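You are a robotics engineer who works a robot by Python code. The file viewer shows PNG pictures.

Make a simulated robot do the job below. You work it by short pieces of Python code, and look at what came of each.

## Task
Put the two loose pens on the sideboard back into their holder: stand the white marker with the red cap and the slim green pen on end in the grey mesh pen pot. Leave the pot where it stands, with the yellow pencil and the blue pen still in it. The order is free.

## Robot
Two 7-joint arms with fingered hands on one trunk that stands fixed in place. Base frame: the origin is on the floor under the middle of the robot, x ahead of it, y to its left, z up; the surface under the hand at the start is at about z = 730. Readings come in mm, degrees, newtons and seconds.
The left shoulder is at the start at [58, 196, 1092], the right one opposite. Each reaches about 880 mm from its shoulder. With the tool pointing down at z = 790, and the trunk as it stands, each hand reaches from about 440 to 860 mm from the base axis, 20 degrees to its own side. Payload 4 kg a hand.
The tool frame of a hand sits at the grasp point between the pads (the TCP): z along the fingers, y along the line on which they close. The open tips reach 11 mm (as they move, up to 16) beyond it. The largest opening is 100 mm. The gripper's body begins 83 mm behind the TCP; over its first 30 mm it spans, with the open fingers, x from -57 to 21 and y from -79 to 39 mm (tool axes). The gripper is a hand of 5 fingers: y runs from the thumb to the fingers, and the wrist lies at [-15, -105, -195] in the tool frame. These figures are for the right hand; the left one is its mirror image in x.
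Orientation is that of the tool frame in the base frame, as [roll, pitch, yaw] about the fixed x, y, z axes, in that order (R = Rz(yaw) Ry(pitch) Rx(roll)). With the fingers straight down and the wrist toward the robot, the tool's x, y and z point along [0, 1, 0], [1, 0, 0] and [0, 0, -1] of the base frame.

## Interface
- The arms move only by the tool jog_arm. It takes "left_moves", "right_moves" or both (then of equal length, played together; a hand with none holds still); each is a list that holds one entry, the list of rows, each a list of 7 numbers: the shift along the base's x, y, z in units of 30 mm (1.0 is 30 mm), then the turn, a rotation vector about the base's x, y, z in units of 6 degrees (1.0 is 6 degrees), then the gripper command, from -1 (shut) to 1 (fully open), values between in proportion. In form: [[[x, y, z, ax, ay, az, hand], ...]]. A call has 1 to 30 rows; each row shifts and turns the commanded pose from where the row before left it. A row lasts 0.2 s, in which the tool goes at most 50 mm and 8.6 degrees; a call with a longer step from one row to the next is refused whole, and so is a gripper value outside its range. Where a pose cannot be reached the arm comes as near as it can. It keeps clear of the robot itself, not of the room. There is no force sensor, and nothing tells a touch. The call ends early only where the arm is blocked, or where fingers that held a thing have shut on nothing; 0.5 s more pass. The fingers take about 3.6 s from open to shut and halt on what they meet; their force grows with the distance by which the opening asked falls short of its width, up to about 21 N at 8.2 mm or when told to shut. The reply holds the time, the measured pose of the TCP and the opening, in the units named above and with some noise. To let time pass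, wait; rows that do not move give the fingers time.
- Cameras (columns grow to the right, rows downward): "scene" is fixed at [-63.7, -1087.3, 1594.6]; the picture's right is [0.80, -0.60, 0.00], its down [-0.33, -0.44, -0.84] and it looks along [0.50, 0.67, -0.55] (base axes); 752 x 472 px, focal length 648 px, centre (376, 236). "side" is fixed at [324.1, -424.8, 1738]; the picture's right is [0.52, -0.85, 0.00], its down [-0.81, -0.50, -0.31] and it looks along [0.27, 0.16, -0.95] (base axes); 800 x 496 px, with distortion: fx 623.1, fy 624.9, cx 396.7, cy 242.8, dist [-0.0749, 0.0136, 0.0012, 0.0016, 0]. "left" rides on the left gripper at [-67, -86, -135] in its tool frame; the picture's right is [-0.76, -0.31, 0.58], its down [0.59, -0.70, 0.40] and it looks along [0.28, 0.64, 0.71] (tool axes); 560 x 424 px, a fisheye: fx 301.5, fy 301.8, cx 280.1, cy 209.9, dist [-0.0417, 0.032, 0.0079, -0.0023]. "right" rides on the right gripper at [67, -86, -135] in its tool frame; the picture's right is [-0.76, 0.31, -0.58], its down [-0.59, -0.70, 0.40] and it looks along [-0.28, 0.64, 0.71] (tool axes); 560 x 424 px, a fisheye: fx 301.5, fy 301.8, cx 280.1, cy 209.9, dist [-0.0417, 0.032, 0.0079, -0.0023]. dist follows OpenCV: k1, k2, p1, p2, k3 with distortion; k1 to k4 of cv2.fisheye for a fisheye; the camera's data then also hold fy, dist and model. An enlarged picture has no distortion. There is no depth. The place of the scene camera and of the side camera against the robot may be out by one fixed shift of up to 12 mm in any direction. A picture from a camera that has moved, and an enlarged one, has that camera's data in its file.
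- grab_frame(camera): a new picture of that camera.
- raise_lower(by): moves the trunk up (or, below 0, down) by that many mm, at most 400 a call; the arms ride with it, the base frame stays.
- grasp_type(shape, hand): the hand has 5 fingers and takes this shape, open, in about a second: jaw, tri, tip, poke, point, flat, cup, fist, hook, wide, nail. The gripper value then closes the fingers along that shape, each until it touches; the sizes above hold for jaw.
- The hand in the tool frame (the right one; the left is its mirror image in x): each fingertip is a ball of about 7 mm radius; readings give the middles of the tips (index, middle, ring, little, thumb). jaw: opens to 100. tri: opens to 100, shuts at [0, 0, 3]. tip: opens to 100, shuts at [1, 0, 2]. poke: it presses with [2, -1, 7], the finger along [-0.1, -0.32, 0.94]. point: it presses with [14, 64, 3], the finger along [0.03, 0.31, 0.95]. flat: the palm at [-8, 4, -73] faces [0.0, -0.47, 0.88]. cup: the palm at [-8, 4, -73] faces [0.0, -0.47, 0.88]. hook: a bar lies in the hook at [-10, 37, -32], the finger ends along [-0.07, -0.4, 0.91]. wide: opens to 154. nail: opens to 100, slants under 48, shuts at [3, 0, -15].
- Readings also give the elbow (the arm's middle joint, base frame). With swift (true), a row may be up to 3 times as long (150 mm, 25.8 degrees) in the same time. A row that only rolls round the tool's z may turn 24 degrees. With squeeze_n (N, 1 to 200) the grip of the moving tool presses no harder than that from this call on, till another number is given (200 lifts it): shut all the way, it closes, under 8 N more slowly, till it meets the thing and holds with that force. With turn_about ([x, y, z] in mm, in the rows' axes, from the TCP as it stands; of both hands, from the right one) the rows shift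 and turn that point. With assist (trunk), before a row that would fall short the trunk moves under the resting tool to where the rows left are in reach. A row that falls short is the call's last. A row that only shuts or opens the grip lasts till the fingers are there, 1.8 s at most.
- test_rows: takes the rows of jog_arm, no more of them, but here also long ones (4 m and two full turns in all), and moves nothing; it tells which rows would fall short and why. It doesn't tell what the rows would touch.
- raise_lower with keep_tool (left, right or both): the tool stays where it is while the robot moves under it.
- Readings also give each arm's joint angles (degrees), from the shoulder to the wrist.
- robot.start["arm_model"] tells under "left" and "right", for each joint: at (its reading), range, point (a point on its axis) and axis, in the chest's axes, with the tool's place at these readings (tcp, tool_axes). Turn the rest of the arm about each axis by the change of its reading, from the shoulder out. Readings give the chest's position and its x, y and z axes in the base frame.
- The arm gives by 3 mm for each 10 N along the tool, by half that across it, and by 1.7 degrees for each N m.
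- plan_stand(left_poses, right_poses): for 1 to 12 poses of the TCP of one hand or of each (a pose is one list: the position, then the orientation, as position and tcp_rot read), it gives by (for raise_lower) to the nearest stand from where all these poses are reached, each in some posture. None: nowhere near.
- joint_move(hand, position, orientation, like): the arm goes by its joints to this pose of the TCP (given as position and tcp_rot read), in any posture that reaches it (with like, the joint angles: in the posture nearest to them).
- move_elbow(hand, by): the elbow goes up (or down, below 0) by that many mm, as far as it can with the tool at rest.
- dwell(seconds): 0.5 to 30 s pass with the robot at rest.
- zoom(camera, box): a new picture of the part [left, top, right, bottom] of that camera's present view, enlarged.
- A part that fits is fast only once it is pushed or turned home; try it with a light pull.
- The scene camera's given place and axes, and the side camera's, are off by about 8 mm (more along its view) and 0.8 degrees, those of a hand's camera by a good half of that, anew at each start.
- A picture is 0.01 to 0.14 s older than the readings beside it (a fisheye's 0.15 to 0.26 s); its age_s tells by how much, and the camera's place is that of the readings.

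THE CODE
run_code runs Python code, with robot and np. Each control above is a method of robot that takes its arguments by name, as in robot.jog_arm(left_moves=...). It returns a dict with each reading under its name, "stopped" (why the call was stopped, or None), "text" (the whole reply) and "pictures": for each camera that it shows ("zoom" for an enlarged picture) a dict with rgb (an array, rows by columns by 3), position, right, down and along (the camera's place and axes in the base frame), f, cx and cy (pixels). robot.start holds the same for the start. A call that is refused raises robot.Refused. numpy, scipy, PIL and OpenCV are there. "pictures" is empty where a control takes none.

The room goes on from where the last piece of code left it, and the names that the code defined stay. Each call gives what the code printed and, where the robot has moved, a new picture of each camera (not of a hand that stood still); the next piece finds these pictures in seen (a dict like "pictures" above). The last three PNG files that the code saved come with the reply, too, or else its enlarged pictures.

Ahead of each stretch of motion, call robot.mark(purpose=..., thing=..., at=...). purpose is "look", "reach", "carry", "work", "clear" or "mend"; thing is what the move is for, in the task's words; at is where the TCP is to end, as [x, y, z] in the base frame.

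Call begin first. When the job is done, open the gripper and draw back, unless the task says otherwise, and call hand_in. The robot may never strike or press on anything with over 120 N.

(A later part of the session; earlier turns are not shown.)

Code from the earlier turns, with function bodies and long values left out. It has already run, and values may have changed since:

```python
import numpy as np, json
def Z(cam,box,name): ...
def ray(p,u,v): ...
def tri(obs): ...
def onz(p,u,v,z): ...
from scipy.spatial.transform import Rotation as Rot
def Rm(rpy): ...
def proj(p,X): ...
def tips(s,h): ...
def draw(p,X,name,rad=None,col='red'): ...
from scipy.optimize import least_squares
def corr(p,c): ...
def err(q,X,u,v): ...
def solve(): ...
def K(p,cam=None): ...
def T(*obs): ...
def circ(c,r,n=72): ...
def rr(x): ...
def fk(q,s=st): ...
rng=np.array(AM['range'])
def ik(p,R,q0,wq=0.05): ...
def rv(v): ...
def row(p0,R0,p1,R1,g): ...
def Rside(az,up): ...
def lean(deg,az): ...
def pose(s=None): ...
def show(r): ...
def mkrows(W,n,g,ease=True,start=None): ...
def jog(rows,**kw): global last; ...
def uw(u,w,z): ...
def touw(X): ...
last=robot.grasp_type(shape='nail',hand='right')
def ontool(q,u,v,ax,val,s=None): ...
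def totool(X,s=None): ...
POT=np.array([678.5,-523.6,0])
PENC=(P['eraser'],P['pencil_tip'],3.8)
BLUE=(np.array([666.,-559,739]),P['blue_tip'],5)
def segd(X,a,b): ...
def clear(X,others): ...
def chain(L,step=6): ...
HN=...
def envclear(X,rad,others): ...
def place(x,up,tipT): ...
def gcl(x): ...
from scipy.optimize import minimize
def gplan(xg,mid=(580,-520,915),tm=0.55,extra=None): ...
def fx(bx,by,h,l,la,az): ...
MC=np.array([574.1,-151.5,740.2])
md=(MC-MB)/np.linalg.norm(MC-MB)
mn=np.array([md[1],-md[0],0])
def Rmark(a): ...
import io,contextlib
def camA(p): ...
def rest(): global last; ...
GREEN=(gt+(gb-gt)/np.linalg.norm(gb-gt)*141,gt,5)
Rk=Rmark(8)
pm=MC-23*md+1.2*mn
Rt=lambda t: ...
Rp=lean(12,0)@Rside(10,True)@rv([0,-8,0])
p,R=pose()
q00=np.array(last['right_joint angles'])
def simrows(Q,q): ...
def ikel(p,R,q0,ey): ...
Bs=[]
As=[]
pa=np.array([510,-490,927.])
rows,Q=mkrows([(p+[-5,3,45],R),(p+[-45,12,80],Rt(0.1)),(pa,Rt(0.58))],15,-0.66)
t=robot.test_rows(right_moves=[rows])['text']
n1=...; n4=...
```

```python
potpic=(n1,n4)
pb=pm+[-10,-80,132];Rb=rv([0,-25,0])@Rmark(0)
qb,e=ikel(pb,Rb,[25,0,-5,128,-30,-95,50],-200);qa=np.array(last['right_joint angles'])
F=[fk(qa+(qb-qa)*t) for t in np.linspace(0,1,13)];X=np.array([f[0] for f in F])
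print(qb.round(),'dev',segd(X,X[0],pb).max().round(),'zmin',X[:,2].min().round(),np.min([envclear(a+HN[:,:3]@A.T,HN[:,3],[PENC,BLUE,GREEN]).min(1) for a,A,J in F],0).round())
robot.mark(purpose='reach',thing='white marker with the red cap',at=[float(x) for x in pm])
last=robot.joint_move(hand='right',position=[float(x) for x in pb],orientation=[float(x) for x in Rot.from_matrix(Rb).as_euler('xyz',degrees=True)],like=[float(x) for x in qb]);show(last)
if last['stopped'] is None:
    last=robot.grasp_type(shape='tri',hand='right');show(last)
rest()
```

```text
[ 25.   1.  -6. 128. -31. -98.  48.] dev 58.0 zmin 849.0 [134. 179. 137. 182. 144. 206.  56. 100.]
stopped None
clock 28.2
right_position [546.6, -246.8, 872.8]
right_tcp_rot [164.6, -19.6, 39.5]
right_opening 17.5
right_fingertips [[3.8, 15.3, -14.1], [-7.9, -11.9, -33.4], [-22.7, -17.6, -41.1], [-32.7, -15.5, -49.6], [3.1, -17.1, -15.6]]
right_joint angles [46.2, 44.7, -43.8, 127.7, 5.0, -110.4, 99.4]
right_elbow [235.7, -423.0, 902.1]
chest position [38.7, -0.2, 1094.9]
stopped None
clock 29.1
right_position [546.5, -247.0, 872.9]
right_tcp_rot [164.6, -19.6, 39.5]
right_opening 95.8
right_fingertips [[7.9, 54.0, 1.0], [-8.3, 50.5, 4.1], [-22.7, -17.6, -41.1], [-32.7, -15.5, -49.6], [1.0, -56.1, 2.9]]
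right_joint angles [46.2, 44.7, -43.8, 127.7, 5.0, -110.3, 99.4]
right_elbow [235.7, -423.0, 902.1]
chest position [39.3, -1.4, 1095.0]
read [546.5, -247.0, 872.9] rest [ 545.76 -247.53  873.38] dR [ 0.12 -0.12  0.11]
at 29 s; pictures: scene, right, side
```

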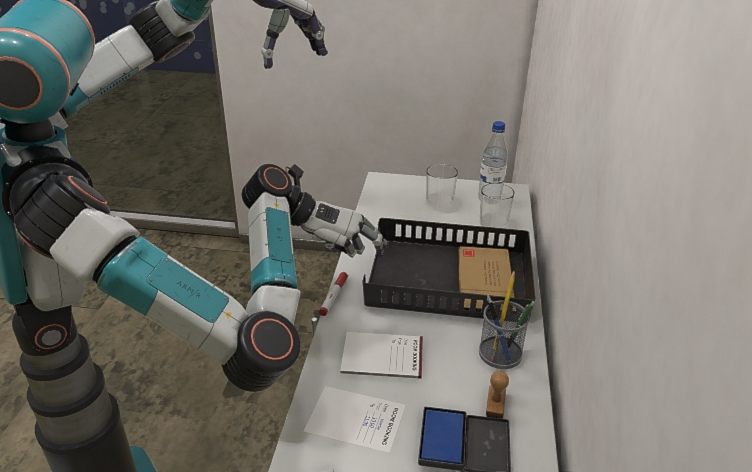

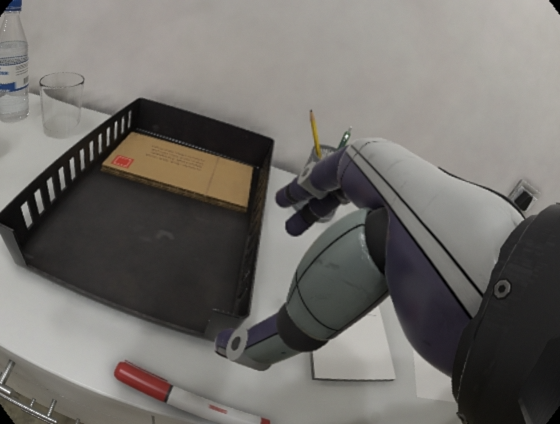

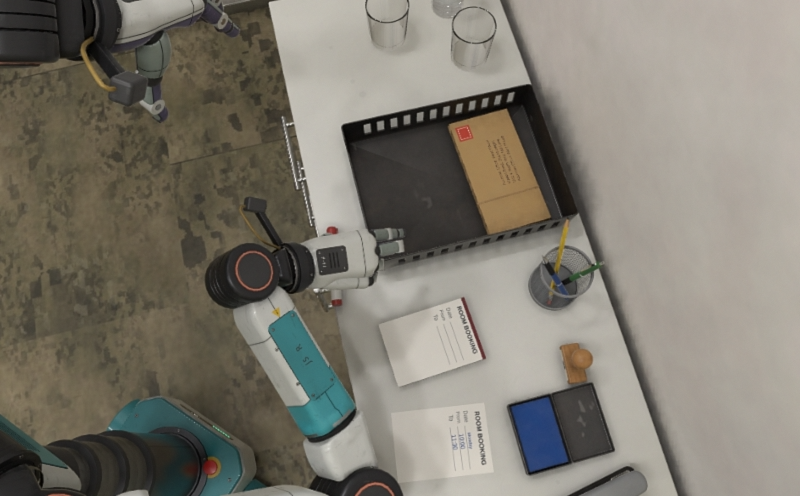

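```python
def quiet(f,*a,**k):
    with contextlib.redirect_stdout(io.StringIO()): return f(*a,**k)
for a_ in(7,3,0):
    Rk=Rmark(a_);pg=pm+[0,0,4]
    p,R=pose();rvv=Rot.from_matrix(Rk@R.T).as_rotvec();Rt=lambda t:Rot.from_rotvec(t*rvv).as_matrix()@R
    r1_,Q1=quiet(mkrows,[(pg+[-8,-10,80],Rt(0.6)),(pg+[0,0,32],Rk)],12,-0.28)
    r2_,Q2=quiet(mkrows,[(pg,Rk)],2,-0.28,start=Q1[-1])
    r3_,Q3=quiet(mkrows,[(pg+[0,0,35],Rk)],2,-0.28,start=Q2[-1])
    rv2=Rot.from_matrix(Rp@Rk.T).as_rotvec();Rt2=lambda t:Rot.from_rotvec(t*rv2).as_matrix()@Rk
    r4_,Q4=quiet(mkrows,[(pg+[20,-40,110],rv([0,-15,0])@Rt2(0.15)),(POT+[20,0,960],Rp),(POT+[20,0,860],Rp)],14,-0.28,start=Q3[-1])
    L=simrows(Q1+Q2+Q3+Q4,last['right_joint angles'])
    print(a_,L[[12,15,18,22,-1]].round(),L[:,7].max().round(1))
    print(robot.test_rows(right_moves=[r1_+r2_+r3_+r4_])['text'])
```

```text
7 [[  73.   32.  -78.  100.   38. -114.  109.    0.]
 [  71.   31.  -80.   97.   36. -110.  109.    0.]
 [  73.   32.  -78.  100.   38. -114.  109.    0.]
 [  74.   40.  -76.  113.   29. -112.  118.    0.]
 [  55.   66.  -61.   83.   -3.  -41.  169.    0.]] 0.2
every row is in reach
right fingertips at the last pose, as now bent (base frame): [[712.0, -575.0, 864.0], [708.0, -571.0, 847.0], [650.0, -513.0, 851.0], [640.0, -516.0, 845.0], [693.0, -467.0, 861.0]]
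3 [[  69.   33.  -73.  103.   33. -113.  109.    0.]
 [  67.   33.  -75.  100.   31. -110.  109.    0.]
 [  69.   33.  -73.  103.   34. -113.  108.    0.]
 [  69.   41.  -71.  115.   24. -111.  117.    0.]
 [  51.   65.  -54.   83.   -3.  -41.  166.    0.]] 0.1
every row is in reach
right fingertips at the last pose, as now bent (base frame): [[712.0, -575.0, 864.0], [708.0, -571.0, 847.0], [651.0, -513.0, 852.0], [640.0, -516.0, 845.0], [693.0, -467.0, 861.0]]
0 [[  66.   34.  -69.  105.   30. -113.  108.    0.]
 [  63.   33.  -71.  102.   27. -109.  109.    0.]
 [  66.   34.  -69.  105.   30. -113.  108.    0.]
 [  65.   42.  -67.  117.   20. -109.  116.    0.]
 [  47.   64.  -49.   83.   -3.  -41.  162.    0.]] 0.1
every row is in reach
right fingertips at the last pose, as now bent (base frame): [[712.0, -575.0, 864.0], [708.0, -571.0, 847.0], [650.0, -513.0, 851.0], [640.0, -515.0, 845.0], [693.0, -466.0, 860.0]]
at 29 s; pictures: scene, side
```

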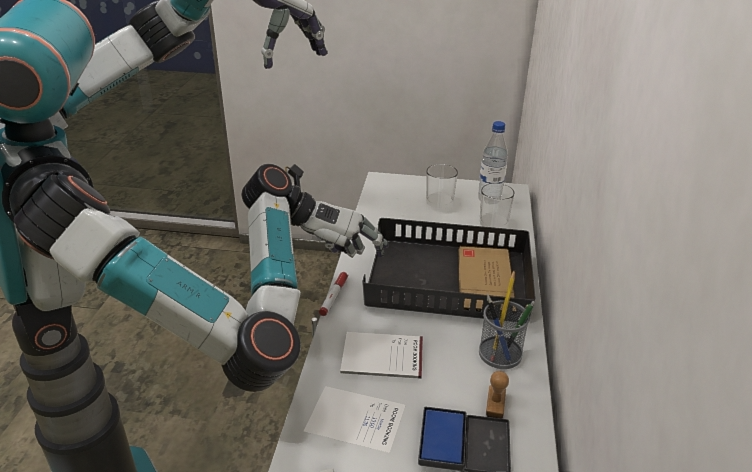

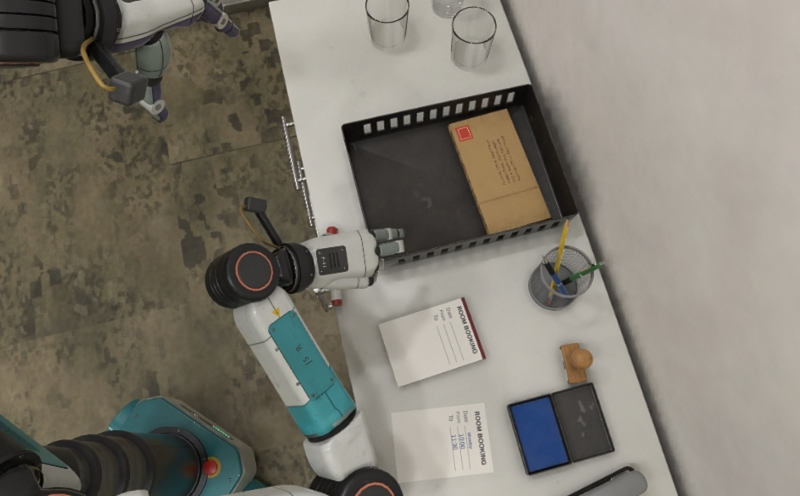

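```python
Rk=Rmark(5);p,R=pose();rvv=Rot.from_matrix(Rk@R.T).as_rotvec();Rt=lambda t:Rot.from_rotvec(t*rvv).as_matrix()@R
rows,Q=mkrows([(pg+[-10,-10,82],Rt(0.6)),(pg+[0,0,30],Rk)],12,-0.28)
robot.mark(purpose='reach',thing='white marker with the red cap',at=[float(x) for x in pg])
r=jog(rows,squeeze_n=9);print(pg+[0,0,30])
n2=Z('right',[150,170,370,390],'n2.png');rest();draw(K(n2,'right'),tips(last,'right')[[0,1,4]],'n2.png',7)
n1=Z('scene',[290,230,400,325],'n1.png');draw(K(n1,'scene'),tips(last,'right')[[0,1,4]],'n1.png',7)
def tom(X): X=np.atleast_2d(X)-MC;return np.c_[X@md,X@mn,X[:,2]+MC[2]]
print(tom(tips(last,'right')))
```

```text
max step 16.77143931243722 2.903725921371619
stopped None
clock 32.1
right_position [555.4, -165.1, 772.2]
right_tcp_rot [179.7, 5.2, 36.7]
right_opening 36.6
right_fingertips [[8.8, 24.9, 3.2], [-9.2, 25.2, 4.0], [-22.9, -16.3, -40.6], [-33.1, -15.9, -48.6], [0.2, -25.4, 3.1]]
right_joint angles [80.2, 33.3, -88.3, 100.8, 44.0, -107.8, 116.0]
right_elbow [353.0, -359.3, 1003.3]
chest position [38.9, -0.1, 1093.6]
[ 556.39 -166.23  774.12]
n2.png {'position': array([566.7, -48.3, 899.5]), 'right': array([-0.38, -0.66,  0.64]), 'down': array([-0.92,  0.19, -0.35]), 'along': array([ 0.11, -0.72, -0.68]), 'f': 623.0, 'cx': 336.8, 'cy': 91.4, 'age_s': 0.183, 'rgb': (560, 560, 3)}
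read [555.4, -165.1, 772.2] rest [ 556.08 -165.75  772.37] dR [ 0.21 -0.14  0.01]
n1.png {'position': array([  -63.7, -1087.3,  1594.6]), 'right': array([ 0.8, -0.6,  0. ]), 'down': array([-0.33, -0.44, -0.84]), 'along': array([ 0.5 ,  0.67, -0.55]), 'f': 3221.5, 'cx': 530.0, 'cy': 29.8, 'age_s': 0.052, 'rgb': (472, 752, 3)}
[[-14.38  25.55 768.51]
 [-32.38  25.84 769.27]
 [-41.99 -15.84 814.73]
 [-51.43 -15.48 823.58]
 [-22.92 -24.76 769.16]]
at 32 s; pictures: scene, right, side, n2.png, n1.png
```

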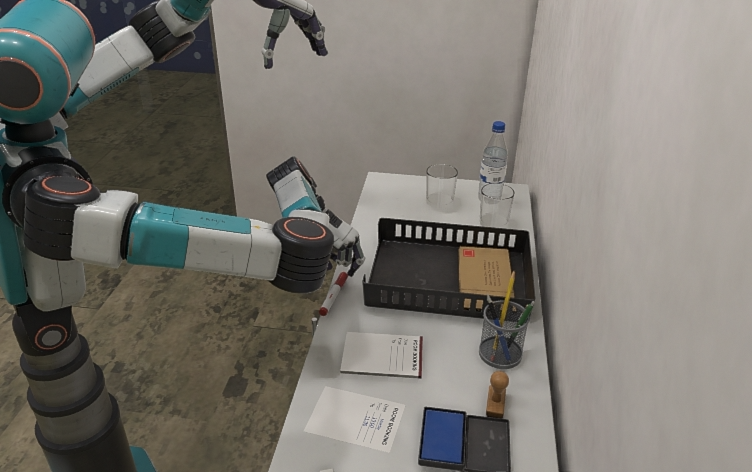

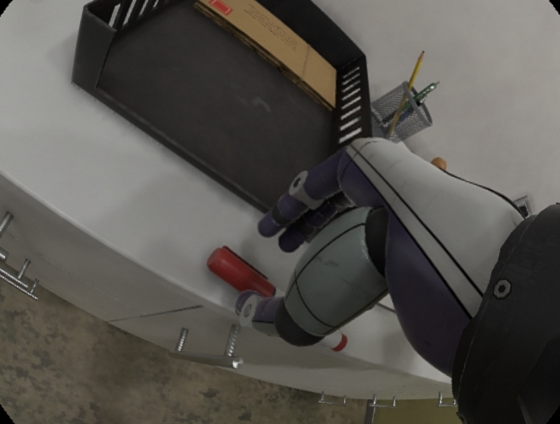

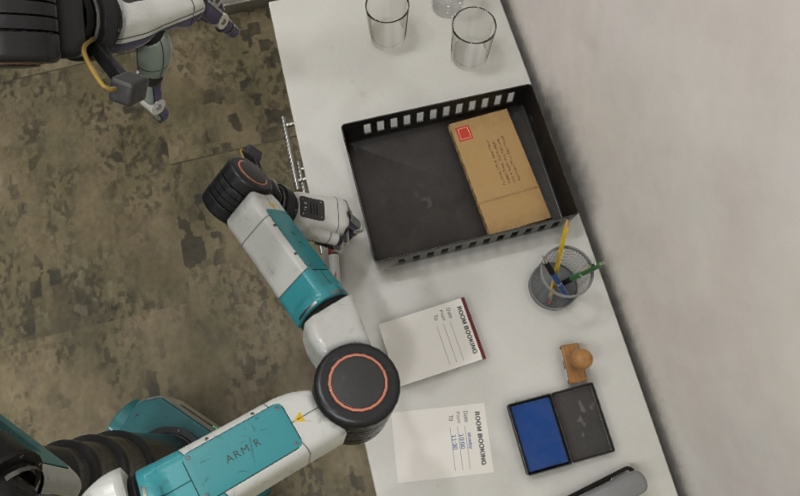

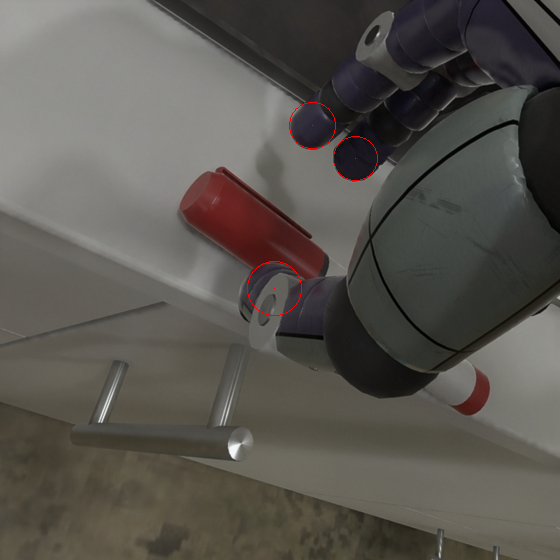

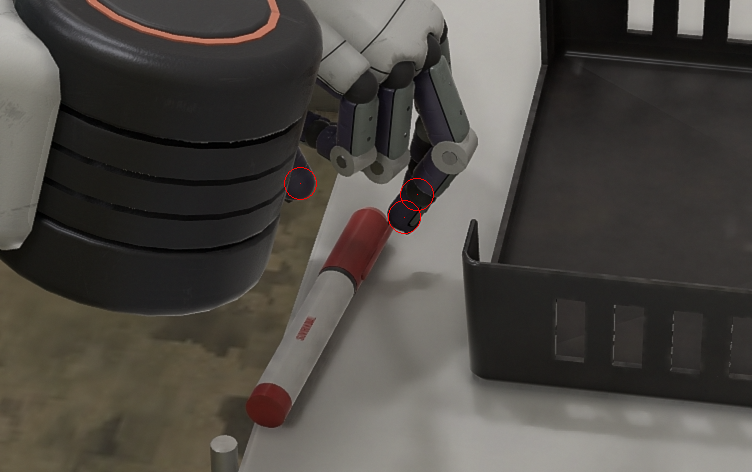

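```python
print(tom(onz(K(n2,'right'),196,191,740)),tom(onz(K(n2,'right'),478,398,740)))
p,R=pose();tg=p+[0,0,-29.4]+0.6*mn
rows,Q=mkrows([(tg,Rk)],5,-0.28)
r=jog(rows);rest();T_=tom(tips(last,'right'));print(T_)
if last['stopped'] is None and 738.2<T_[4,2]<741 and abs(T_[0,1]+T_[4,1])/2<4:
    r=jog([[0,0,0,0,0,0,-1]],squeeze_n=9);rest();print(tom(tips(last,'right')))
n2=Z('right',[190,170,370,350],'n2.png');draw(K(n2,'right'),tips(last,'right')[[0,1,4]],'n2.png',7)
n1=Z('scene',[290,240,400,325],'n1.png')
```

```text
[[ -1.32  -0.05 740.  ]] [[-138.63   -1.07  740.  ]]
max step 9.802040576267588 0.07440910790205672
stopped None
clock 33.4
right_position [558.4, -165.2, 744.6]
right_tcp_rot [179.7, 5.2, 36.7]
right_opening 36.6
right_fingertips [[8.8, 24.9, 3.2], [-9.2, 25.2, 4.0], [-22.9, -16.3, -40.6], [-33.1, -15.9, -48.6], [0.2, -25.4, 3.1]]
right_joint angles [77.6, 32.5, -89.3, 98.4, 41.5, -105.3, 116.4]
right_elbow [347.1, -353.3, 991.2]
chest position [38.9, 0.0, 1093.6]
read [558.4, -165.2, 744.6] rest [ 558.26 -165.52  744.52] dR [ 0.13 -0.15  0.  ]
[[-12.6   26.67 740.69]
 [-30.6   26.96 741.46]
 [-40.17 -14.77 786.88]
 [-49.6  -14.42 795.74]
 [-21.13 -23.63 741.29]]
n2.png {'position': array([568.9, -47.9, 871.5]), 'right': array([-0.38, -0.66,  0.64]), 'down': array([-0.92,  0.19, -0.35]), 'along': array([ 0.11, -0.72, -0.68]), 'f': 831.2, 'cx': 280.1, 'cy': 119.2, 'age_s': 0.155, 'rgb': (560, 560, 3)}
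n1.png {'position': array([  -63.7, -1087.3,  1594.6]), 'right': array([ 0.8, -0.6,  0. ]), 'down': array([-0.33, -0.44, -0.84]), 'along': array([ 0.5 ,  0.67, -0.55]), 'f': 3600.6, 'cx': 548.1, 'cy': -22.2, 'age_s': 0.09, 'rgb': (472, 752, 3)}
at 33 s; pictures: scene, right, side, n2.png, n1.png
```

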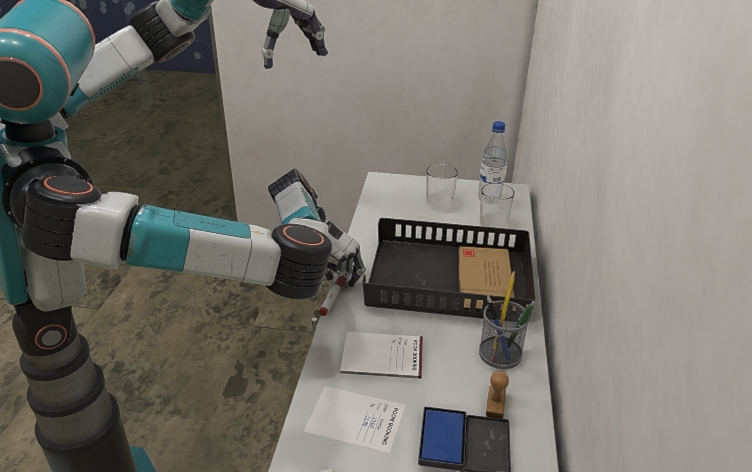

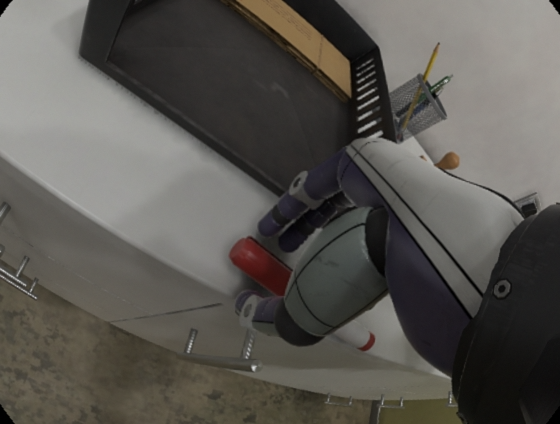

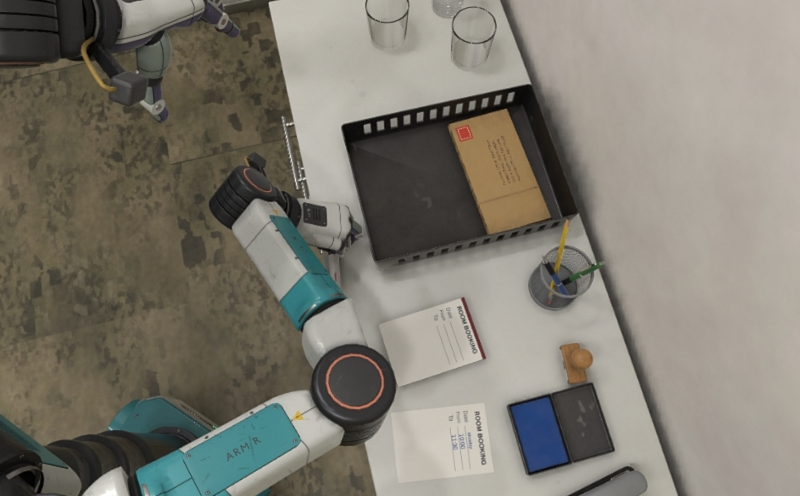

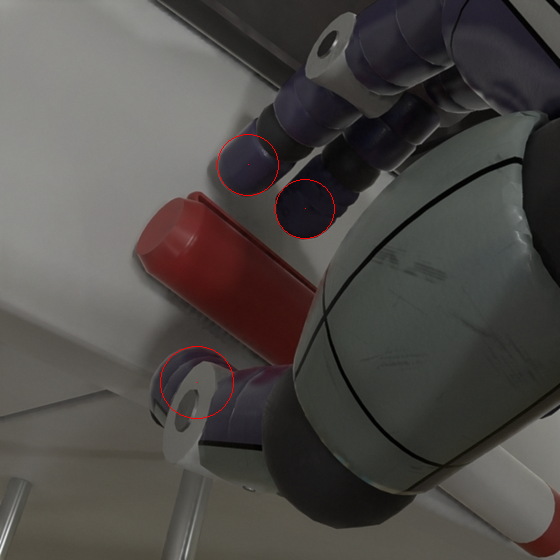

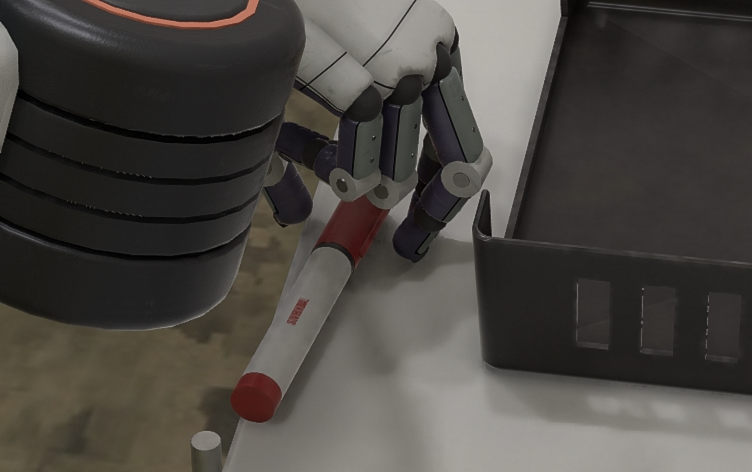

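```python
r=jog([[0,0,-0.6/30,0,0,0,-1],[0,0,-1.3/30,0,0,0,-1],[0,0,0,0,0,0,-1]],squeeze_n=9);rest();print(tom(tips(last,'right')))
n2=Z('right',[190,180,390,380],'n2.png');draw(K(n2,'right'),tips(last,'right')[[0,1,4]],'n2.png',7)
n1=Z('scene',[290,240,400,325],'n1.png')
```

```text
stopped None
clock 35.7
right_position [557.3, -163.9, 742.1]
right_tcp_rot [-179.8, 5.1, 36.8]
right_opening 15.5
right_fingertips [[9.1, 13.6, 3.9], [-9.3, 13.8, 4.2], [-22.7, -20.1, -52.6], [-32.2, -17.5, -60.0], [-0.7, -16.3, 3.3]]
right_joint angles [77.4, 32.5, -89.1, 98.2, 41.8, -105.0, 116.1]
right_elbow [347.3, -356.1, 990.3]
chest position [38.9, 0.0, 1093.6]
read [557.3, -163.9, 742.1] rest [ 557.44 -164.73  742.05] dR [-0.05  0.06  0.06]
[[-12.55  14.2  737.29]
 [-30.9   14.43 738.66]
 [-38.95 -19.26 796.55]
 [-47.7  -16.62 804.77]
 [-22.29 -15.68 738.88]]
n2.png {'position': array([568.8, -47.7, 869.5]), 'right': array([-0.38, -0.67,  0.64]), 'down': array([-0.92,  0.19, -0.34]), 'along': array([ 0.1 , -0.72, -0.69]), 'f': 708.2, 'cx': 249.4, 'cy': 76.9, 'age_s': 0.163, 'rgb': (560, 560, 3)}
n1.png {'position': array([  -63.7, -1087.3,  1594.6]), 'right': array([ 0.8, -0.6,  0. ]), 'down': array([-0.33, -0.44, -0.84]), 'along': array([ 0.5 ,  0.67, -0.55]), 'f': 3600.6, 'cx': 548.1, 'cy': -22.2, 'age_s': 0.066, 'rgb': (472, 752, 3)}
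at 36 s; pictures: scene, right, side, n2.png, n1.png
```

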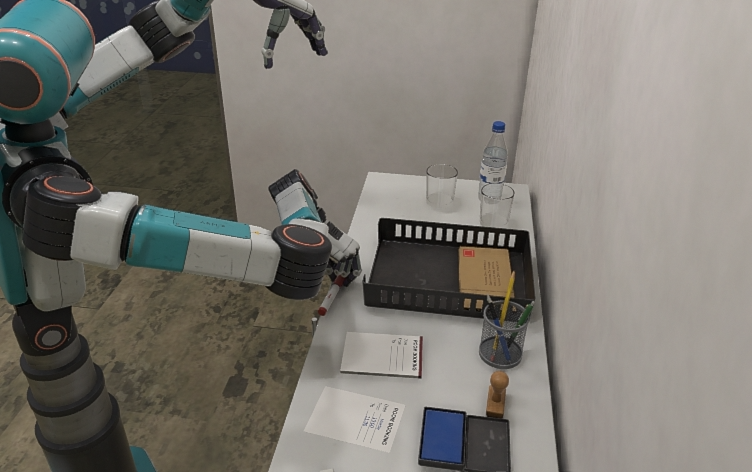

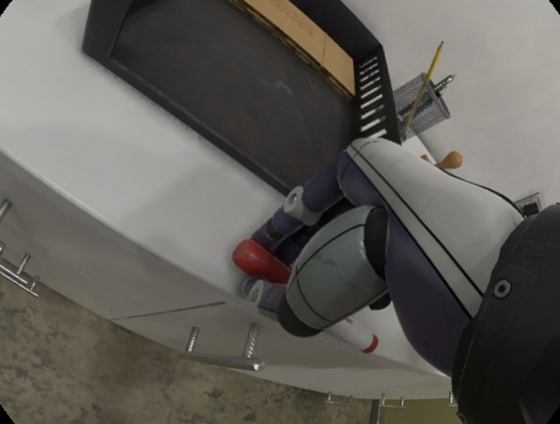

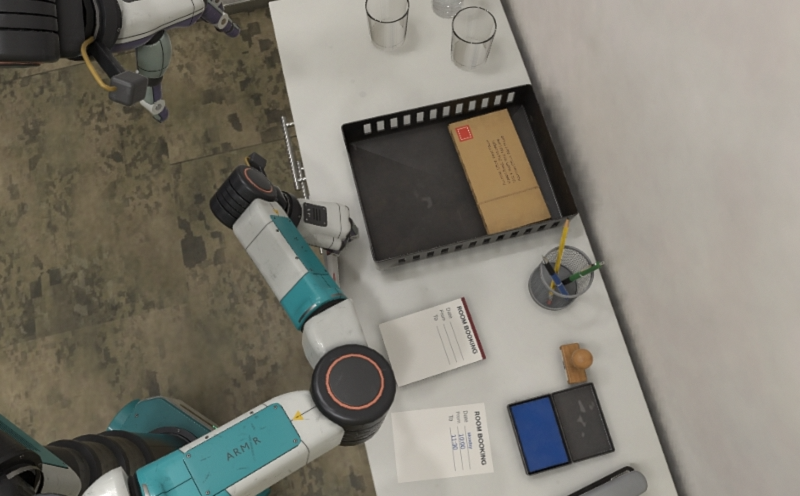

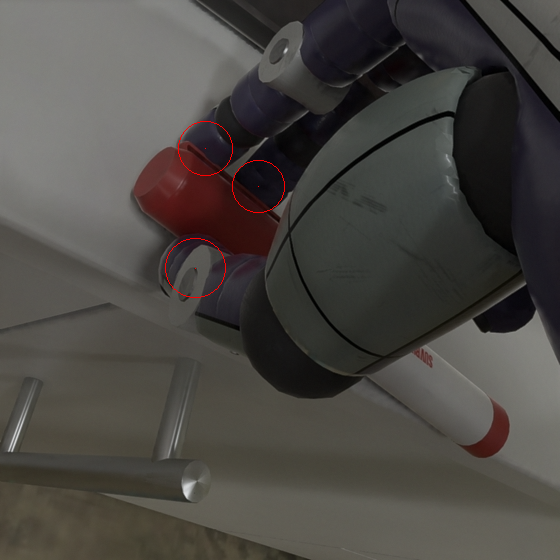

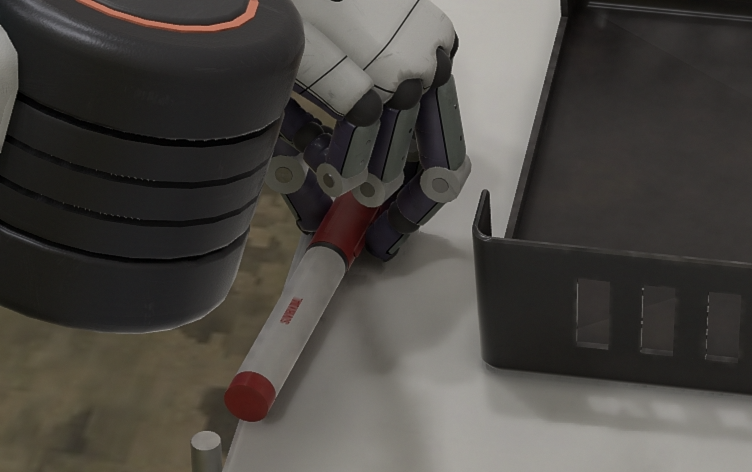

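```python
p,R=pose();tg=p+[0,0,32]+6*mn
robot.mark(purpose='carry',thing='white marker with the red cap',at=[float(x) for x in tg])
rows,Q=mkrows([(p+[0,0,10],R),(tg,R)],5,-1)
r=jog(rows);rest();print(tom(tips(last,'right')))
n2=Z('right',[190,180,390,380],'n2.png')
n1=Z('scene',[290,230,400,325],'n1.png')
n4=Z('side',[290,210,390,320],'n4.png')
```

```text
max step 10.816894941225666 0.0
stopped None
clock 37.1
right_position [559.1, -169.8, 772.2]
right_tcp_rot [-179.8, 5.1, 36.8]
right_opening 15.4
right_fingertips [[9.1, 13.6, 3.9], [-7.9, 14.3, 3.8], [-23.3, -18.6, -54.9], [-32.0, -17.0, -62.9], [-0.7, -16.3, 3.3]]
right_joint angles [79.5, 33.7, -87.0, 100.1, 43.6, -107.4, 114.3]
right_elbow [346.8, -363.1, 1000.0]
chest position [38.5, -0.1, 1093.6]
read [559.1, -169.8, 772.2] rest [ 559.19 -170.23  773.04] dR [-0.01  0.02  0.08]
[[-14.32  19.65 768.3 ]
 [-31.23  20.38 769.91]
 [-41.17 -12.28 829.87]
 [-49.09 -10.64 838.6 ]
 [-24.07 -10.23 769.87]]
n2.png {'position': array([570.4, -53.3, 900.6]), 'right': array([-0.38, -0.67,  0.64]), 'down': array([-0.92,  0.19, -0.34]), 'along': array([ 0.11, -0.72, -0.69]), 'f': 708.2, 'cx': 249.4, 'cy': 76.9, 'age_s': 0.169, 'rgb': (560, 560, 3)}
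n1.png {'position': array([  -63.7, -1087.3,  1594.6]), 'right': array([ 0.8, -0.6,  0. ]), 'down': array([-0.33, -0.44, -0.84]), 'along': array([ 0.5 ,  0.67, -0.55]), 'f': 3221.5, 'cx': 530.0, 'cy': 29.8, 'age_s': 0.071, 'rgb': (472, 752, 3)}
n4.png {'position': array([ 324.1, -424.8, 1738. ]), 'right': array([ 0.52, -0.85,  0.  ]), 'down': array([-0.81, -0.5 , -0.31]), 'along': array([ 0.27,  0.16, -0.95]), 'f': 2826.1, 'cx': 658.2, 'cy': 148.8, 'age_s': 0.044, 'rgb': (499, 800, 3)}
at 37 s; pictures: scene, right, side, n2.png, n1.png, n4.png
```

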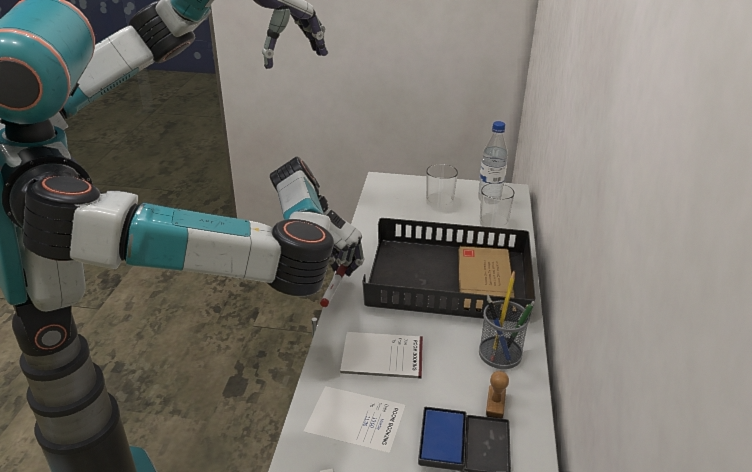

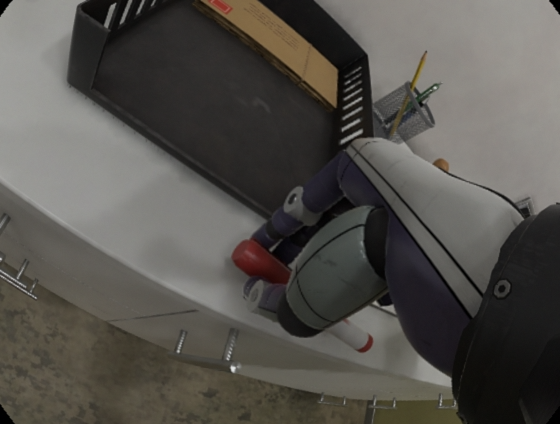

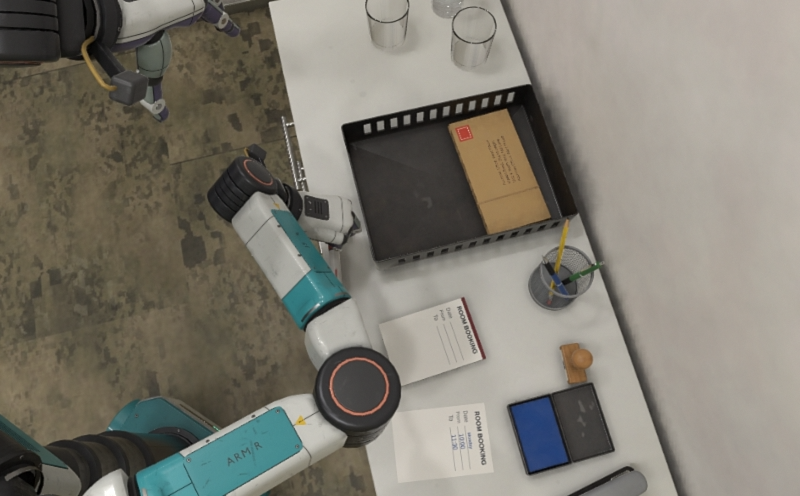

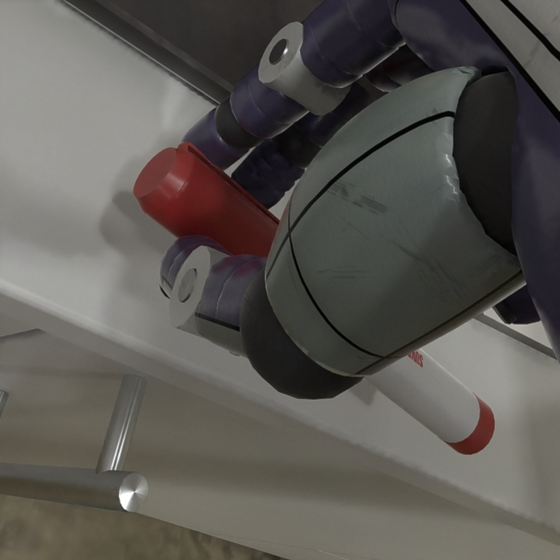

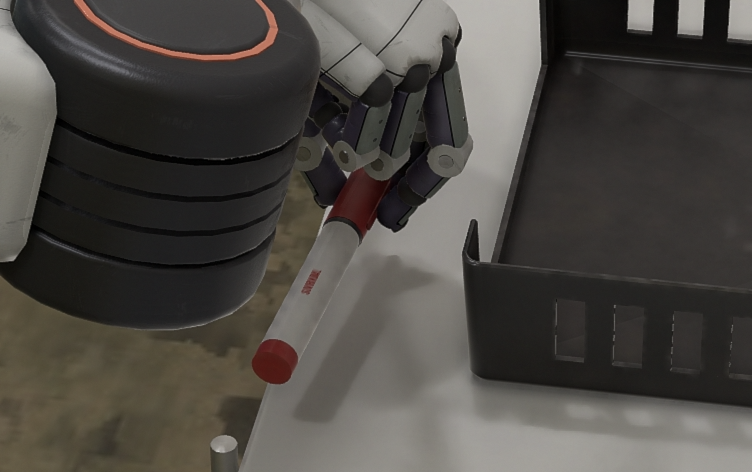

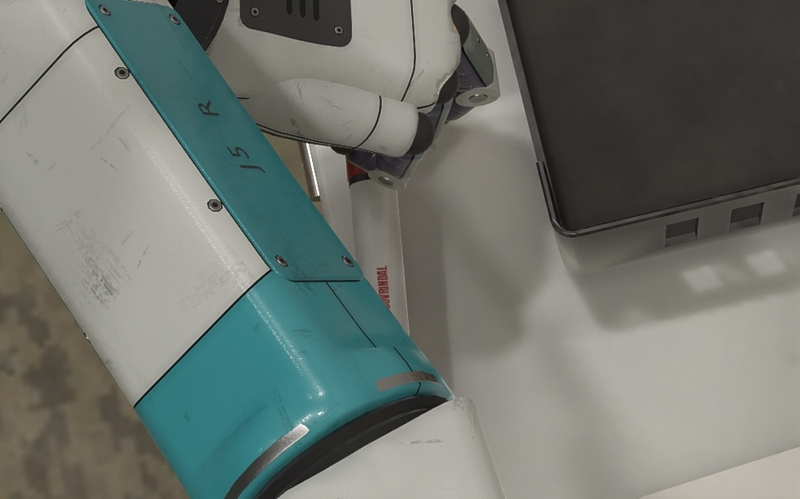

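```python
a,e=tri([(K(n2,'right'),474,432),(K(n1,'scene'),272,367)]);MT=totool(a);print('back',a,MT,e)
o,d=ray(K(n2,'right'),155,171);ts=np.linspace(130,200,701);X=o+ts[:,None]*d;D=np.linalg.norm(X-a,axis=1)
ME=ontool(K(n2,'right'),155,171,1,-1.3);print('cap',ME,np.linalg.norm(ME-MT),totool(X[np.argmin(abs(D-136))]))
print('midPIP',totool(tri([(K(n4,'side'),477,97),(K(n1,'scene'),446,161)])[0]),'littlePIP',totool(tri([(K(n4,'side'),387,181),(K(n1,'scene'),344,157)])[0]),'ringPIP',ontool(K(n1,'scene'),377,165,0,-34),'thumbIP',ontool(K(n1,'scene'),303,154,0,-10))
pn1,pn4=potpic
gt=tri([(K(pn4,'side'),490,219),(K(pn1,'scene'),464,176)])[0];gb=tri([(K(pn4,'side'),401,264),(K(pn1,'scene'),414,263)])[0]
GREEN=(gt+(gb-gt)/np.linalg.norm(gb-gt)*141,gt,5.5);print(GREEN[0]-POT,gt-POT)
HT=np.array(chain([(9,14,4,7.5),(9,36,-26,9),(8,28,-72,11)])+chain([(9,22,4,7.5),(9,43,-28,9)])+[(9,36,-26,12),(9,43,-28,12)]
 +chain([(-9,14,4,7.5),(-10,38,-26,9),(-10,28,-72,11)])+chain([(-9,22,4,7.5),(-10,44,-28,9)])+[(-10,38,-26,12),(-10,44,-28,12)]
 +chain([(0,-16,3,8.5),(0,-30,-18,9),(3,-38,-46,12),(6,-32,-75,17),(6,-28,-95,17)])+[(0,-24,3,8.5),(0,-30,-18,13),(0,-37,-18,13)]
 +chain([(8,24,-80,15),(7,-10,-100,17),(2,-45,-122,22)])+chain([(-43,14,-78,14),(-42,-15,-100,16),(-32,-45,-122,22)])+chain([(-17,24,-76,15),(-17,-45,-122,24)])
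 +chain([(-27,24,-72,11),(-26,10,-35,12),(-25,-10,-40,8),(-23,-18,-50,8)])+[(-26,18,-32,12)]+chain([(-43,16,-75,10),(-41,3,-45,11),(-38,-10,-48,8),(-33,-17,-55,7)])+[(-42,9,-42,11)]
 +chain([(20,-85,-150,12),(68,-95,-150,12)])+[(69,-96,-152,24),(-15,-65,-142,42),(-15,-105,-195,52)],float)
OTH=[PENC,BLUE,GREEN]
def mplace(x):
    bx,by,h,lx,ly,az=x
    ax=(ME-MT)/np.linalg.norm(ME-MT);v=np.cross(ax,[1,0,0]);Ra=Rot.from_rotvec(v/np.linalg.norm(v)*np.arcsin(np.linalg.norm(v))).as_matrix()
    R=lean(np.hypot(lx,ly),np.degrees(np.arctan2(ly,lx)))@Rside(az,True)@Ra
    return POT+[bx,by,734+h]-R@MT,R
def mpts(p,R): return p+(MT+np.linspace(0,1,46)[:,None]*(ME-MT))@R.T
def mcl(x):
    p,R=mplace(x)
    return envclear(p+HT[:,:3]@R.T,HT[:,3],OTH).min(1),(np.array(clear(mpts(p,R),OTH))-8.8).min(1)
mc={}
for h in(4,12,20,28):
  for az in(-30,-15,0,15,30):
    best=None
    for y0 in([18,0,0,0,0],[12,-3,5,3,0],[20,5,-5,-3,0]):
        full=lambda y:[y[0],y[1],h,y[2],y[3],az]
        S=minimize(lambda y:-y[4],y0,method='SLSQP',bounds=[(-28,28),(-28,28),(-25,25),(-25,25),(-20,20)],constraints={'type':'ineq','fun':lambda y:np.concatenate(mcl(full(y)))-y[4]})
        if best is None or S.fun<best.fun:best=S
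    mc[h,az]=full(best.x);print(h,az,best.x.round(1),mcl(full(best.x))[0][:4].round(),mcl(full(best.x))[1].round())
```

```text
back [ 464.68 -237.92  765.39] [-115.07   -2.51   18.  ] [1.2, 1.2]
cap [19.04 -1.3   2.71] 134.98223687638665 [19.77 -2.7   0.4 ]
midPIP [-15.03  38.79 -30.73] littlePIP [-50.16   5.94 -45.78] ringPIP [-34.    15.   -34.66] thumbIP [-10.   -26.02 -18.  ]
[  0.2   -5.07 735.76] [ 22.29 -36.15 871.51]
4 -30 [ 2.4  3.3  3.9  1.8 -5.4] [-5.  2. -5. 14.] [18. -5.  3. -5.]
4 -15 [-5.9  3.1  6.5 -6.  -3.8] [-4. 14. -0.  5.] [21. -4. -4. -4.]
4 0 [-10.6   3.2  19.3   3.1  -4.7] [-5. -5. -4. -4.] [ 6. -5.  3. -1.]
4 15 [ 15.6   7.6 -13.7 -11.1  -0.4] [-0. 38. 20. 10.] [11. -0. -0. -0.]
4 30 [ 19.6   0.3 -19.   -1.1  -2.6] [-3. 38. 16. 10.] [ 9. -2. -3. -2.]
12 -30 [-1.4  5.9 13.7 -4.4 -1.1] [-1.  0. -1. -1.] [10. -1.  5. -1.]
12 -15 [ 5.9 10.  10.7 -3.9 -1.3] [-1. -1.  7. -1.] [ 7. -1. 11.  3.]
12 0 [ 9.1  4.  10.1  3.7 -0.8] [-1. -1.  1. -1.] [ 3. -1. 14. -1.]
12 15 [ 21.    8.5 -18.2 -13.    0.8] [ 1. 43. 26. 13.] [6. 1. 3. 1.]
12 30 [ 15.  -24.    9.4  10.1  -1.2] [-1.  9. 13. -1.] [-1. 19. 14. -1.]
20 -30 [11.1  5.6  6.1 -4.5  2.4] [2. 7. 2. 2.] [10.  2. 11.  2.]
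20 -15 [14.7  3.4  5.9  0.5  2.7] [3. 3. 8. 3.] [ 6.  3. 15.  3.]
20 0 [19.1 -3.1  4.7  7.9  2.7] [3. 3. 3. 3.] [ 3.  3. 18.  3.]
20 15 [15.7 -2.1  1.3  7.   0.1] [ 0. 16.  0.  0.] [10.  0. 13.  0.]
20 30 [ 16.4   3.2 -11.2  -6.4   1.3] [ 1. 45. 27.  1.] [12.  1.  5.  1.]
28 -30 [19.3  2.4  0.6 -3.   5.7] [ 6. 14.  6.  6.] [ 9.  6. 16.  6.]
28 -15 [21.7 -1.   1.1  3.   5.7] [ 6.  9. 11.  6.] [ 6.  6. 19.  6.]
28 0 [23.  -4.6 -0.3  7.1  5.2] [ 5. 13.  6.  5.] [ 5.  5. 19.  5.]
28 15 [22.9 -6.6 -3.5  9.4  3.9] [ 4. 21.  4.  4.] [ 5.  4. 18.  4.]
28 30 [23.9 -9.5 -7.7 12.6  2.9] [ 3. 28.  7.  3.] [ 3.  3. 16.  3.]
at 37 s; pictures: none, as the robot has not moved
```

```python
xm=[20,0.5,25,2,0.5,-20];print(mcl(xm))
pf,Rf=mplace(xm);ph=pf+[0,-1.5,84]
p,R=pose();rvv=Rot.from_matrix(Rf@R.T).as_rotvec();Rt=lambda t:Rot.from_rotvec(t*rvv).as_matrix()@R
print(np.degrees(np.linalg.norm(rvv)),ph)
W=[(p+[6,-30,75],rv([0,-14,0])@Rt(0.05)),(np.array([590,-350,945.]),rv([0,-14,0])@Rt(0.5)),(ph+[-50,38,48],Rt(0.92)),(ph+[-3,0,32],Rf),(ph,Rf)]
rows,Q=mkrows(W,23,-1);r2_,Q2=mkrows([(pf,Rf)],7,-1,start=Q[-1])
L=simrows(Q+Q2,last['right_joint angles'])
for (a,A),l in zip(Q+Q2,L): print(a.round(),envclear(a+HT[:,:3]@A.T,HT[:,3],OTH).min().round(),envclear(mpts(a,A),9,OTH).min(1).round(),l.round())
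print(robot.test_rows(right_moves=[rows+r2_])['text'])
```

```text
(array([ 3.98,  7.89,  8.02,  3.18, 81.35, 56.35, 57.4 , 98.19]), array([ 6.27,  5.92, 17.59,  5.07]))
100.0178448000055 [ 697.51 -523.31  959.48]
max step 35.7713064331242 5.619879630705562
max step 16.802678357928606 3.9928595095001904e-15
[ 559. -170.  773.] -7.0 [306. 334. 312. 348. 356. 414.  37.  25.] [  80.   34.  -87.  100.   44. -107.  114.    0.]
[ 560. -172.  781.] 0.0 [304. 332. 309. 346. 354. 412.  35.  30.] [  80.   35.  -87.  102.   43. -108.  115.    0.]
[ 561. -177.  797.] 7.0 [300. 328. 302. 343. 349. 408.  31.  40.] [  81.   37.  -87.  105.   41. -108.  117.    0.]
[ 562. -185.  819.] 17.0 [292. 322. 291. 338. 341. 401.  30.  54.] [  82.   39.  -86.  110.   38. -109.  120.    0.]
[ 564. -195.  839.] 34.0 [283. 314. 281. 331. 332. 392.  34.  65.] [  83.   41.  -86.  114.   35. -110.  122.    0.]
[ 566. -206.  855.] 49.0 [273. 305. 269. 323. 322. 383.  34.  73.] [  83.   44.  -86.  117.   32. -110.  125.    0.]
[ 568. -219.  869.] 61.0 [262. 294. 257. 313. 311. 372.  37.  78.] [  83.   47.  -85.  119.   29. -109.  127.    0.]
[ 570. -234.  881.] 70.0 [249. 282. 243. 303. 299. 359.  43.  82.] [  83.   49.  -85.  122.   26. -108.  130.    0.]
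[ 573. -251.  893.] 79.0 [236. 268. 229. 291. 286. 345.  52.  86.] [  83.   52.  -85.  123.   23. -107.  133.    0.]
[ 575. -269.  903.] 90.0 [221. 253. 214. 277. 272. 330.  60.  88.] [  82.   55.  -84.  124.   20. -106.  136.    0.]
[ 578. -288.  913.] 100.0 [205. 237. 198. 263. 257. 314.  68.  91.] [  81.   58.  -84.  125.   17. -104.  140.    0.]
[ 582. -308.  923.] 110.0 [189. 220. 181. 248. 241. 297.  76.  95.] [  81.   61.  -83.  125.   14. -103.  143.    0.]
[ 585. -328.  934.] 121.0 [172. 205. 164. 232. 225. 280.  84.  99.] [  80.   63.  -83.  125.   12. -101.  147.    0.]
[ 590. -349.  944.] 133.0 [155. 190. 148. 216. 209. 262.  91. 105.] [  80.   65.  -82.  124.    9. -100.  150.    0.]
[ 595. -370.  957.] 139.0 [137. 175. 130. 198. 193. 243.  98. 113.] [ 80.  66. -81. 122.   7. -99. 153.   0.]
[ 603. -394.  971.] 134.0 [116. 155. 112. 179. 176. 220. 107. 123.] [ 80.  67. -80. 120.   6. -98. 157.   0.]
[ 612. -419.  985.] 133.0 [ 97. 135.  91. 156. 161. 196. 116. 134.] [ 80.  67. -79. 117.   5. -97. 160.   0.]
[ 623. -444.  997.] 135.0 [ 79. 114.  70. 132. 148. 170. 123. 144.] [ 80.  67. -78. 113.   4. -95. 163.   0.]
[ 636. -468. 1005.] 135.0 [ 65.  94.  52. 106. 138. 145. 128. 150.] [ 80.  67. -77. 108.   2. -93. 166.   0.]
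[ 651. -489. 1007.] 111.0 [ 56.  73.  39.  79. 131. 120. 127. 151.] [ 80.  65. -77. 102.   0. -91. 170.   0.]
[ 678. -513. 1002.] 76.0 [ 56.  44.  36.  40. 130.  85. 115. 145.] [ 74.  61. -70.  93.  -5. -87. 172.   0.]
[ 695. -523.  990.] 57.0 [ 42.  30.  43.  20. 133.  65. 102. 134.] [ 69.  57. -63.  87. -10. -83. 172.   0.]
[ 697. -523.  972.] 56.0 [ 25.  20.  35.  16. 126.  64.  88. 115.] [ 64.  55. -59.  85. -13. -82. 172.   0.]
[ 698. -523.  959.] 55.0 [ 15.  15.  30.  14. 122.  64.  81. 103.] [ 62.  54. -57.  84. -15. -81. 172.   0.]
[ 698. -523.  959.] 55.0 [ 15.  15.  30.  14. 122.  64.  81. 103.] [ 62.  54. -57.  84. -15. -81. 172.   0.]
[ 698. -523.  954.] 55.0 [ 12.  13.  28.  13. 120.  64.  78.  97.] [ 60.  54. -55.  84. -15. -81. 172.   0.]
[ 698. -523.  943.] 52.0 [  8.   9.  23.  11. 118.  64.  74.  86.] [ 58.  52. -53.  83. -17. -80. 172.   0.]
[ 698. -523.  926.] 36.0 [  8.   6.  18.   8. 115.  64.  69.  69.] [ 55.  51. -50.  82. -20. -79. 172.   0.]
[ 698. -522.  909.] 21.0 [  7.   6.  16.   6. 114.  64.  67.  53.] [ 51.  49. -46.  80. -23. -77. 172.   0.]
[ 698. -522.  892.] 8.0 [  7.   6.  17.   5. 115.  64.  67.  36.] [ 49.  46. -43.  78. -26. -76. 172.   0.]
[ 698. -522.  881.] 5.0 [  6.   6.  17.   5. 115.  65.  66.  25.] [ 47.  45. -41.  77. -28. -74. 172.   0.]
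[ 698. -522.  875.] 3.0 [  6.   6.  17.   5. 115.  65.  66.  19.] [ 46.  44. -39.  77. -30. -74. 172.   0.]
every row is in reach
right fingertips at the last pose, as now bent (base frame): [[700.0, -537.0, 885.0], [697.0, -536.0, 868.0], [652.0, -484.0, 861.0], [642.0, -483.0, 853.0], [708.0, -508.0, 875.0]]
at 37 s; pictures: scene, side
```

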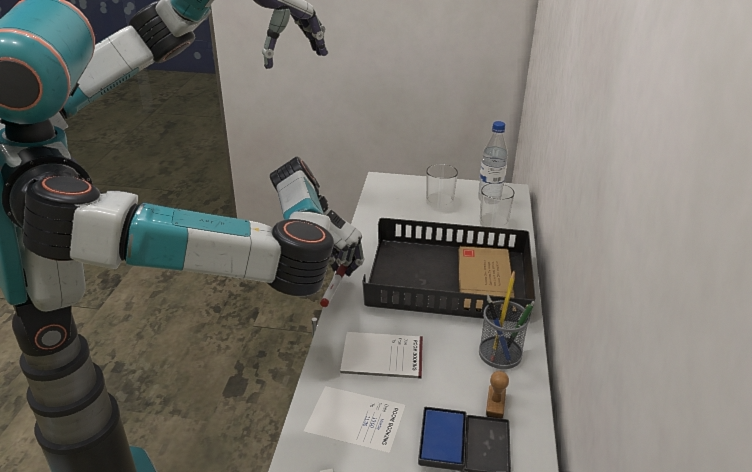

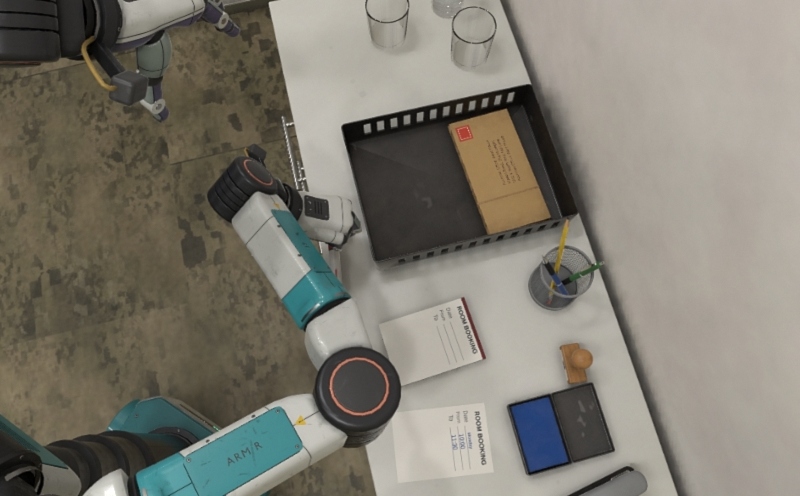

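```python
W=[(p+[2,-24,75],rv([0,-14,0])@Rt(0.05)),(np.array([590,-350,945.]),rv([0,-14,0])@Rt(0.5)),(ph+[-50,38,46],Rt(0.92)),(ph+[-4,1,33],Rf),(ph+[0,0,12],Rf)]
rows,Q=mkrows(W,22,-1)
t=robot.test_rows(right_moves=[rows])['text'];print(t)
if t.startswith('every'):
    robot.mark(purpose='carry',thing='white marker with the red cap',at=[float(x) for x in pf])
    r=jog(rows);print(ph+[0,0,12])
    n2=Z('right',[200,180,430,410],'n2.png')
    n1=Z('scene',[450,225,570,375],'n1.png')
    n4=Z('side',[510,195,650,335],'n4.png')
    rest()
```

```text
max step 33.31671457509461 5.7420675705612325
every row is in reach
right fingertips at the last pose, as now bent (base frame): [[699.0, -538.0, 981.0], [697.0, -538.0, 964.0], [652.0, -486.0, 957.0], [642.0, -485.0, 949.0], [708.0, -509.0, 971.0]]
stopped None
clock 42.0
right_position [700.3, -524.0, 970.3]
right_tcp_rot [169.4, -81.6, -9.6]
right_opening 13.8
right_fingertips [[9.1, 13.6, 3.9], [-7.9, 14.3, 3.8], [-23.3, -18.6, -54.9], [-33.5, -16.7, -63.4], [-0.7, -16.7, 2.8]]
right_joint angles [65.1, 54.9, -60.0, 84.2, -12.2, -82.0, 172.2]
right_elbow [250.9, -461.4, 984.3]
chest position [38.8, -0.1, 1093.2]
[ 697.51 -523.31  971.48]
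n2.png {'position': array([ 614. , -398.4, 1053. ]), 'right': array([-0.75, -0.07, -0.66]), 'down': array([ 0.53,  0.54, -0.66]), 'along': array([ 0.4 , -0.84, -0.37]), 'f': 560.8, 'cx': 184.8, 'cy': 61.2, 'age_s': 0.181, 'rgb': (560, 560, 3)}
n1.png {'position': array([  -63.7, -1087.3,  1594.6]), 'right': array([ 0.8, -0.6,  0. ]), 'down': array([-0.33, -0.44, -0.84]), 'along': array([ 0.5 ,  0.67, -0.55]), 'f': 2040.3, 'cx': -45.7, 'cy': 34.6, 'age_s': 0.083, 'rgb': (472, 752, 3)}
n4.png {'position': array([ 324.1, -424.8, 1738. ]), 'right': array([ 0.52, -0.85,  0.  ]), 'down': array([-0.81, -0.5 , -0.31]), 'along': array([ 0.27,  0.16, -0.95]), 'f': 2201.7, 'cx': -253.3, 'cy': 170.6, 'age_s': 0.056, 'rgb': (499, 800, 3)}
read [700.3, -524.0, 970.3] rest [ 698.84 -524.55  969.58] dR [-0.07 -0.01  0.15]
at 42 s; pictures: scene, right, side, n2.png, n1.png, n4.png
```

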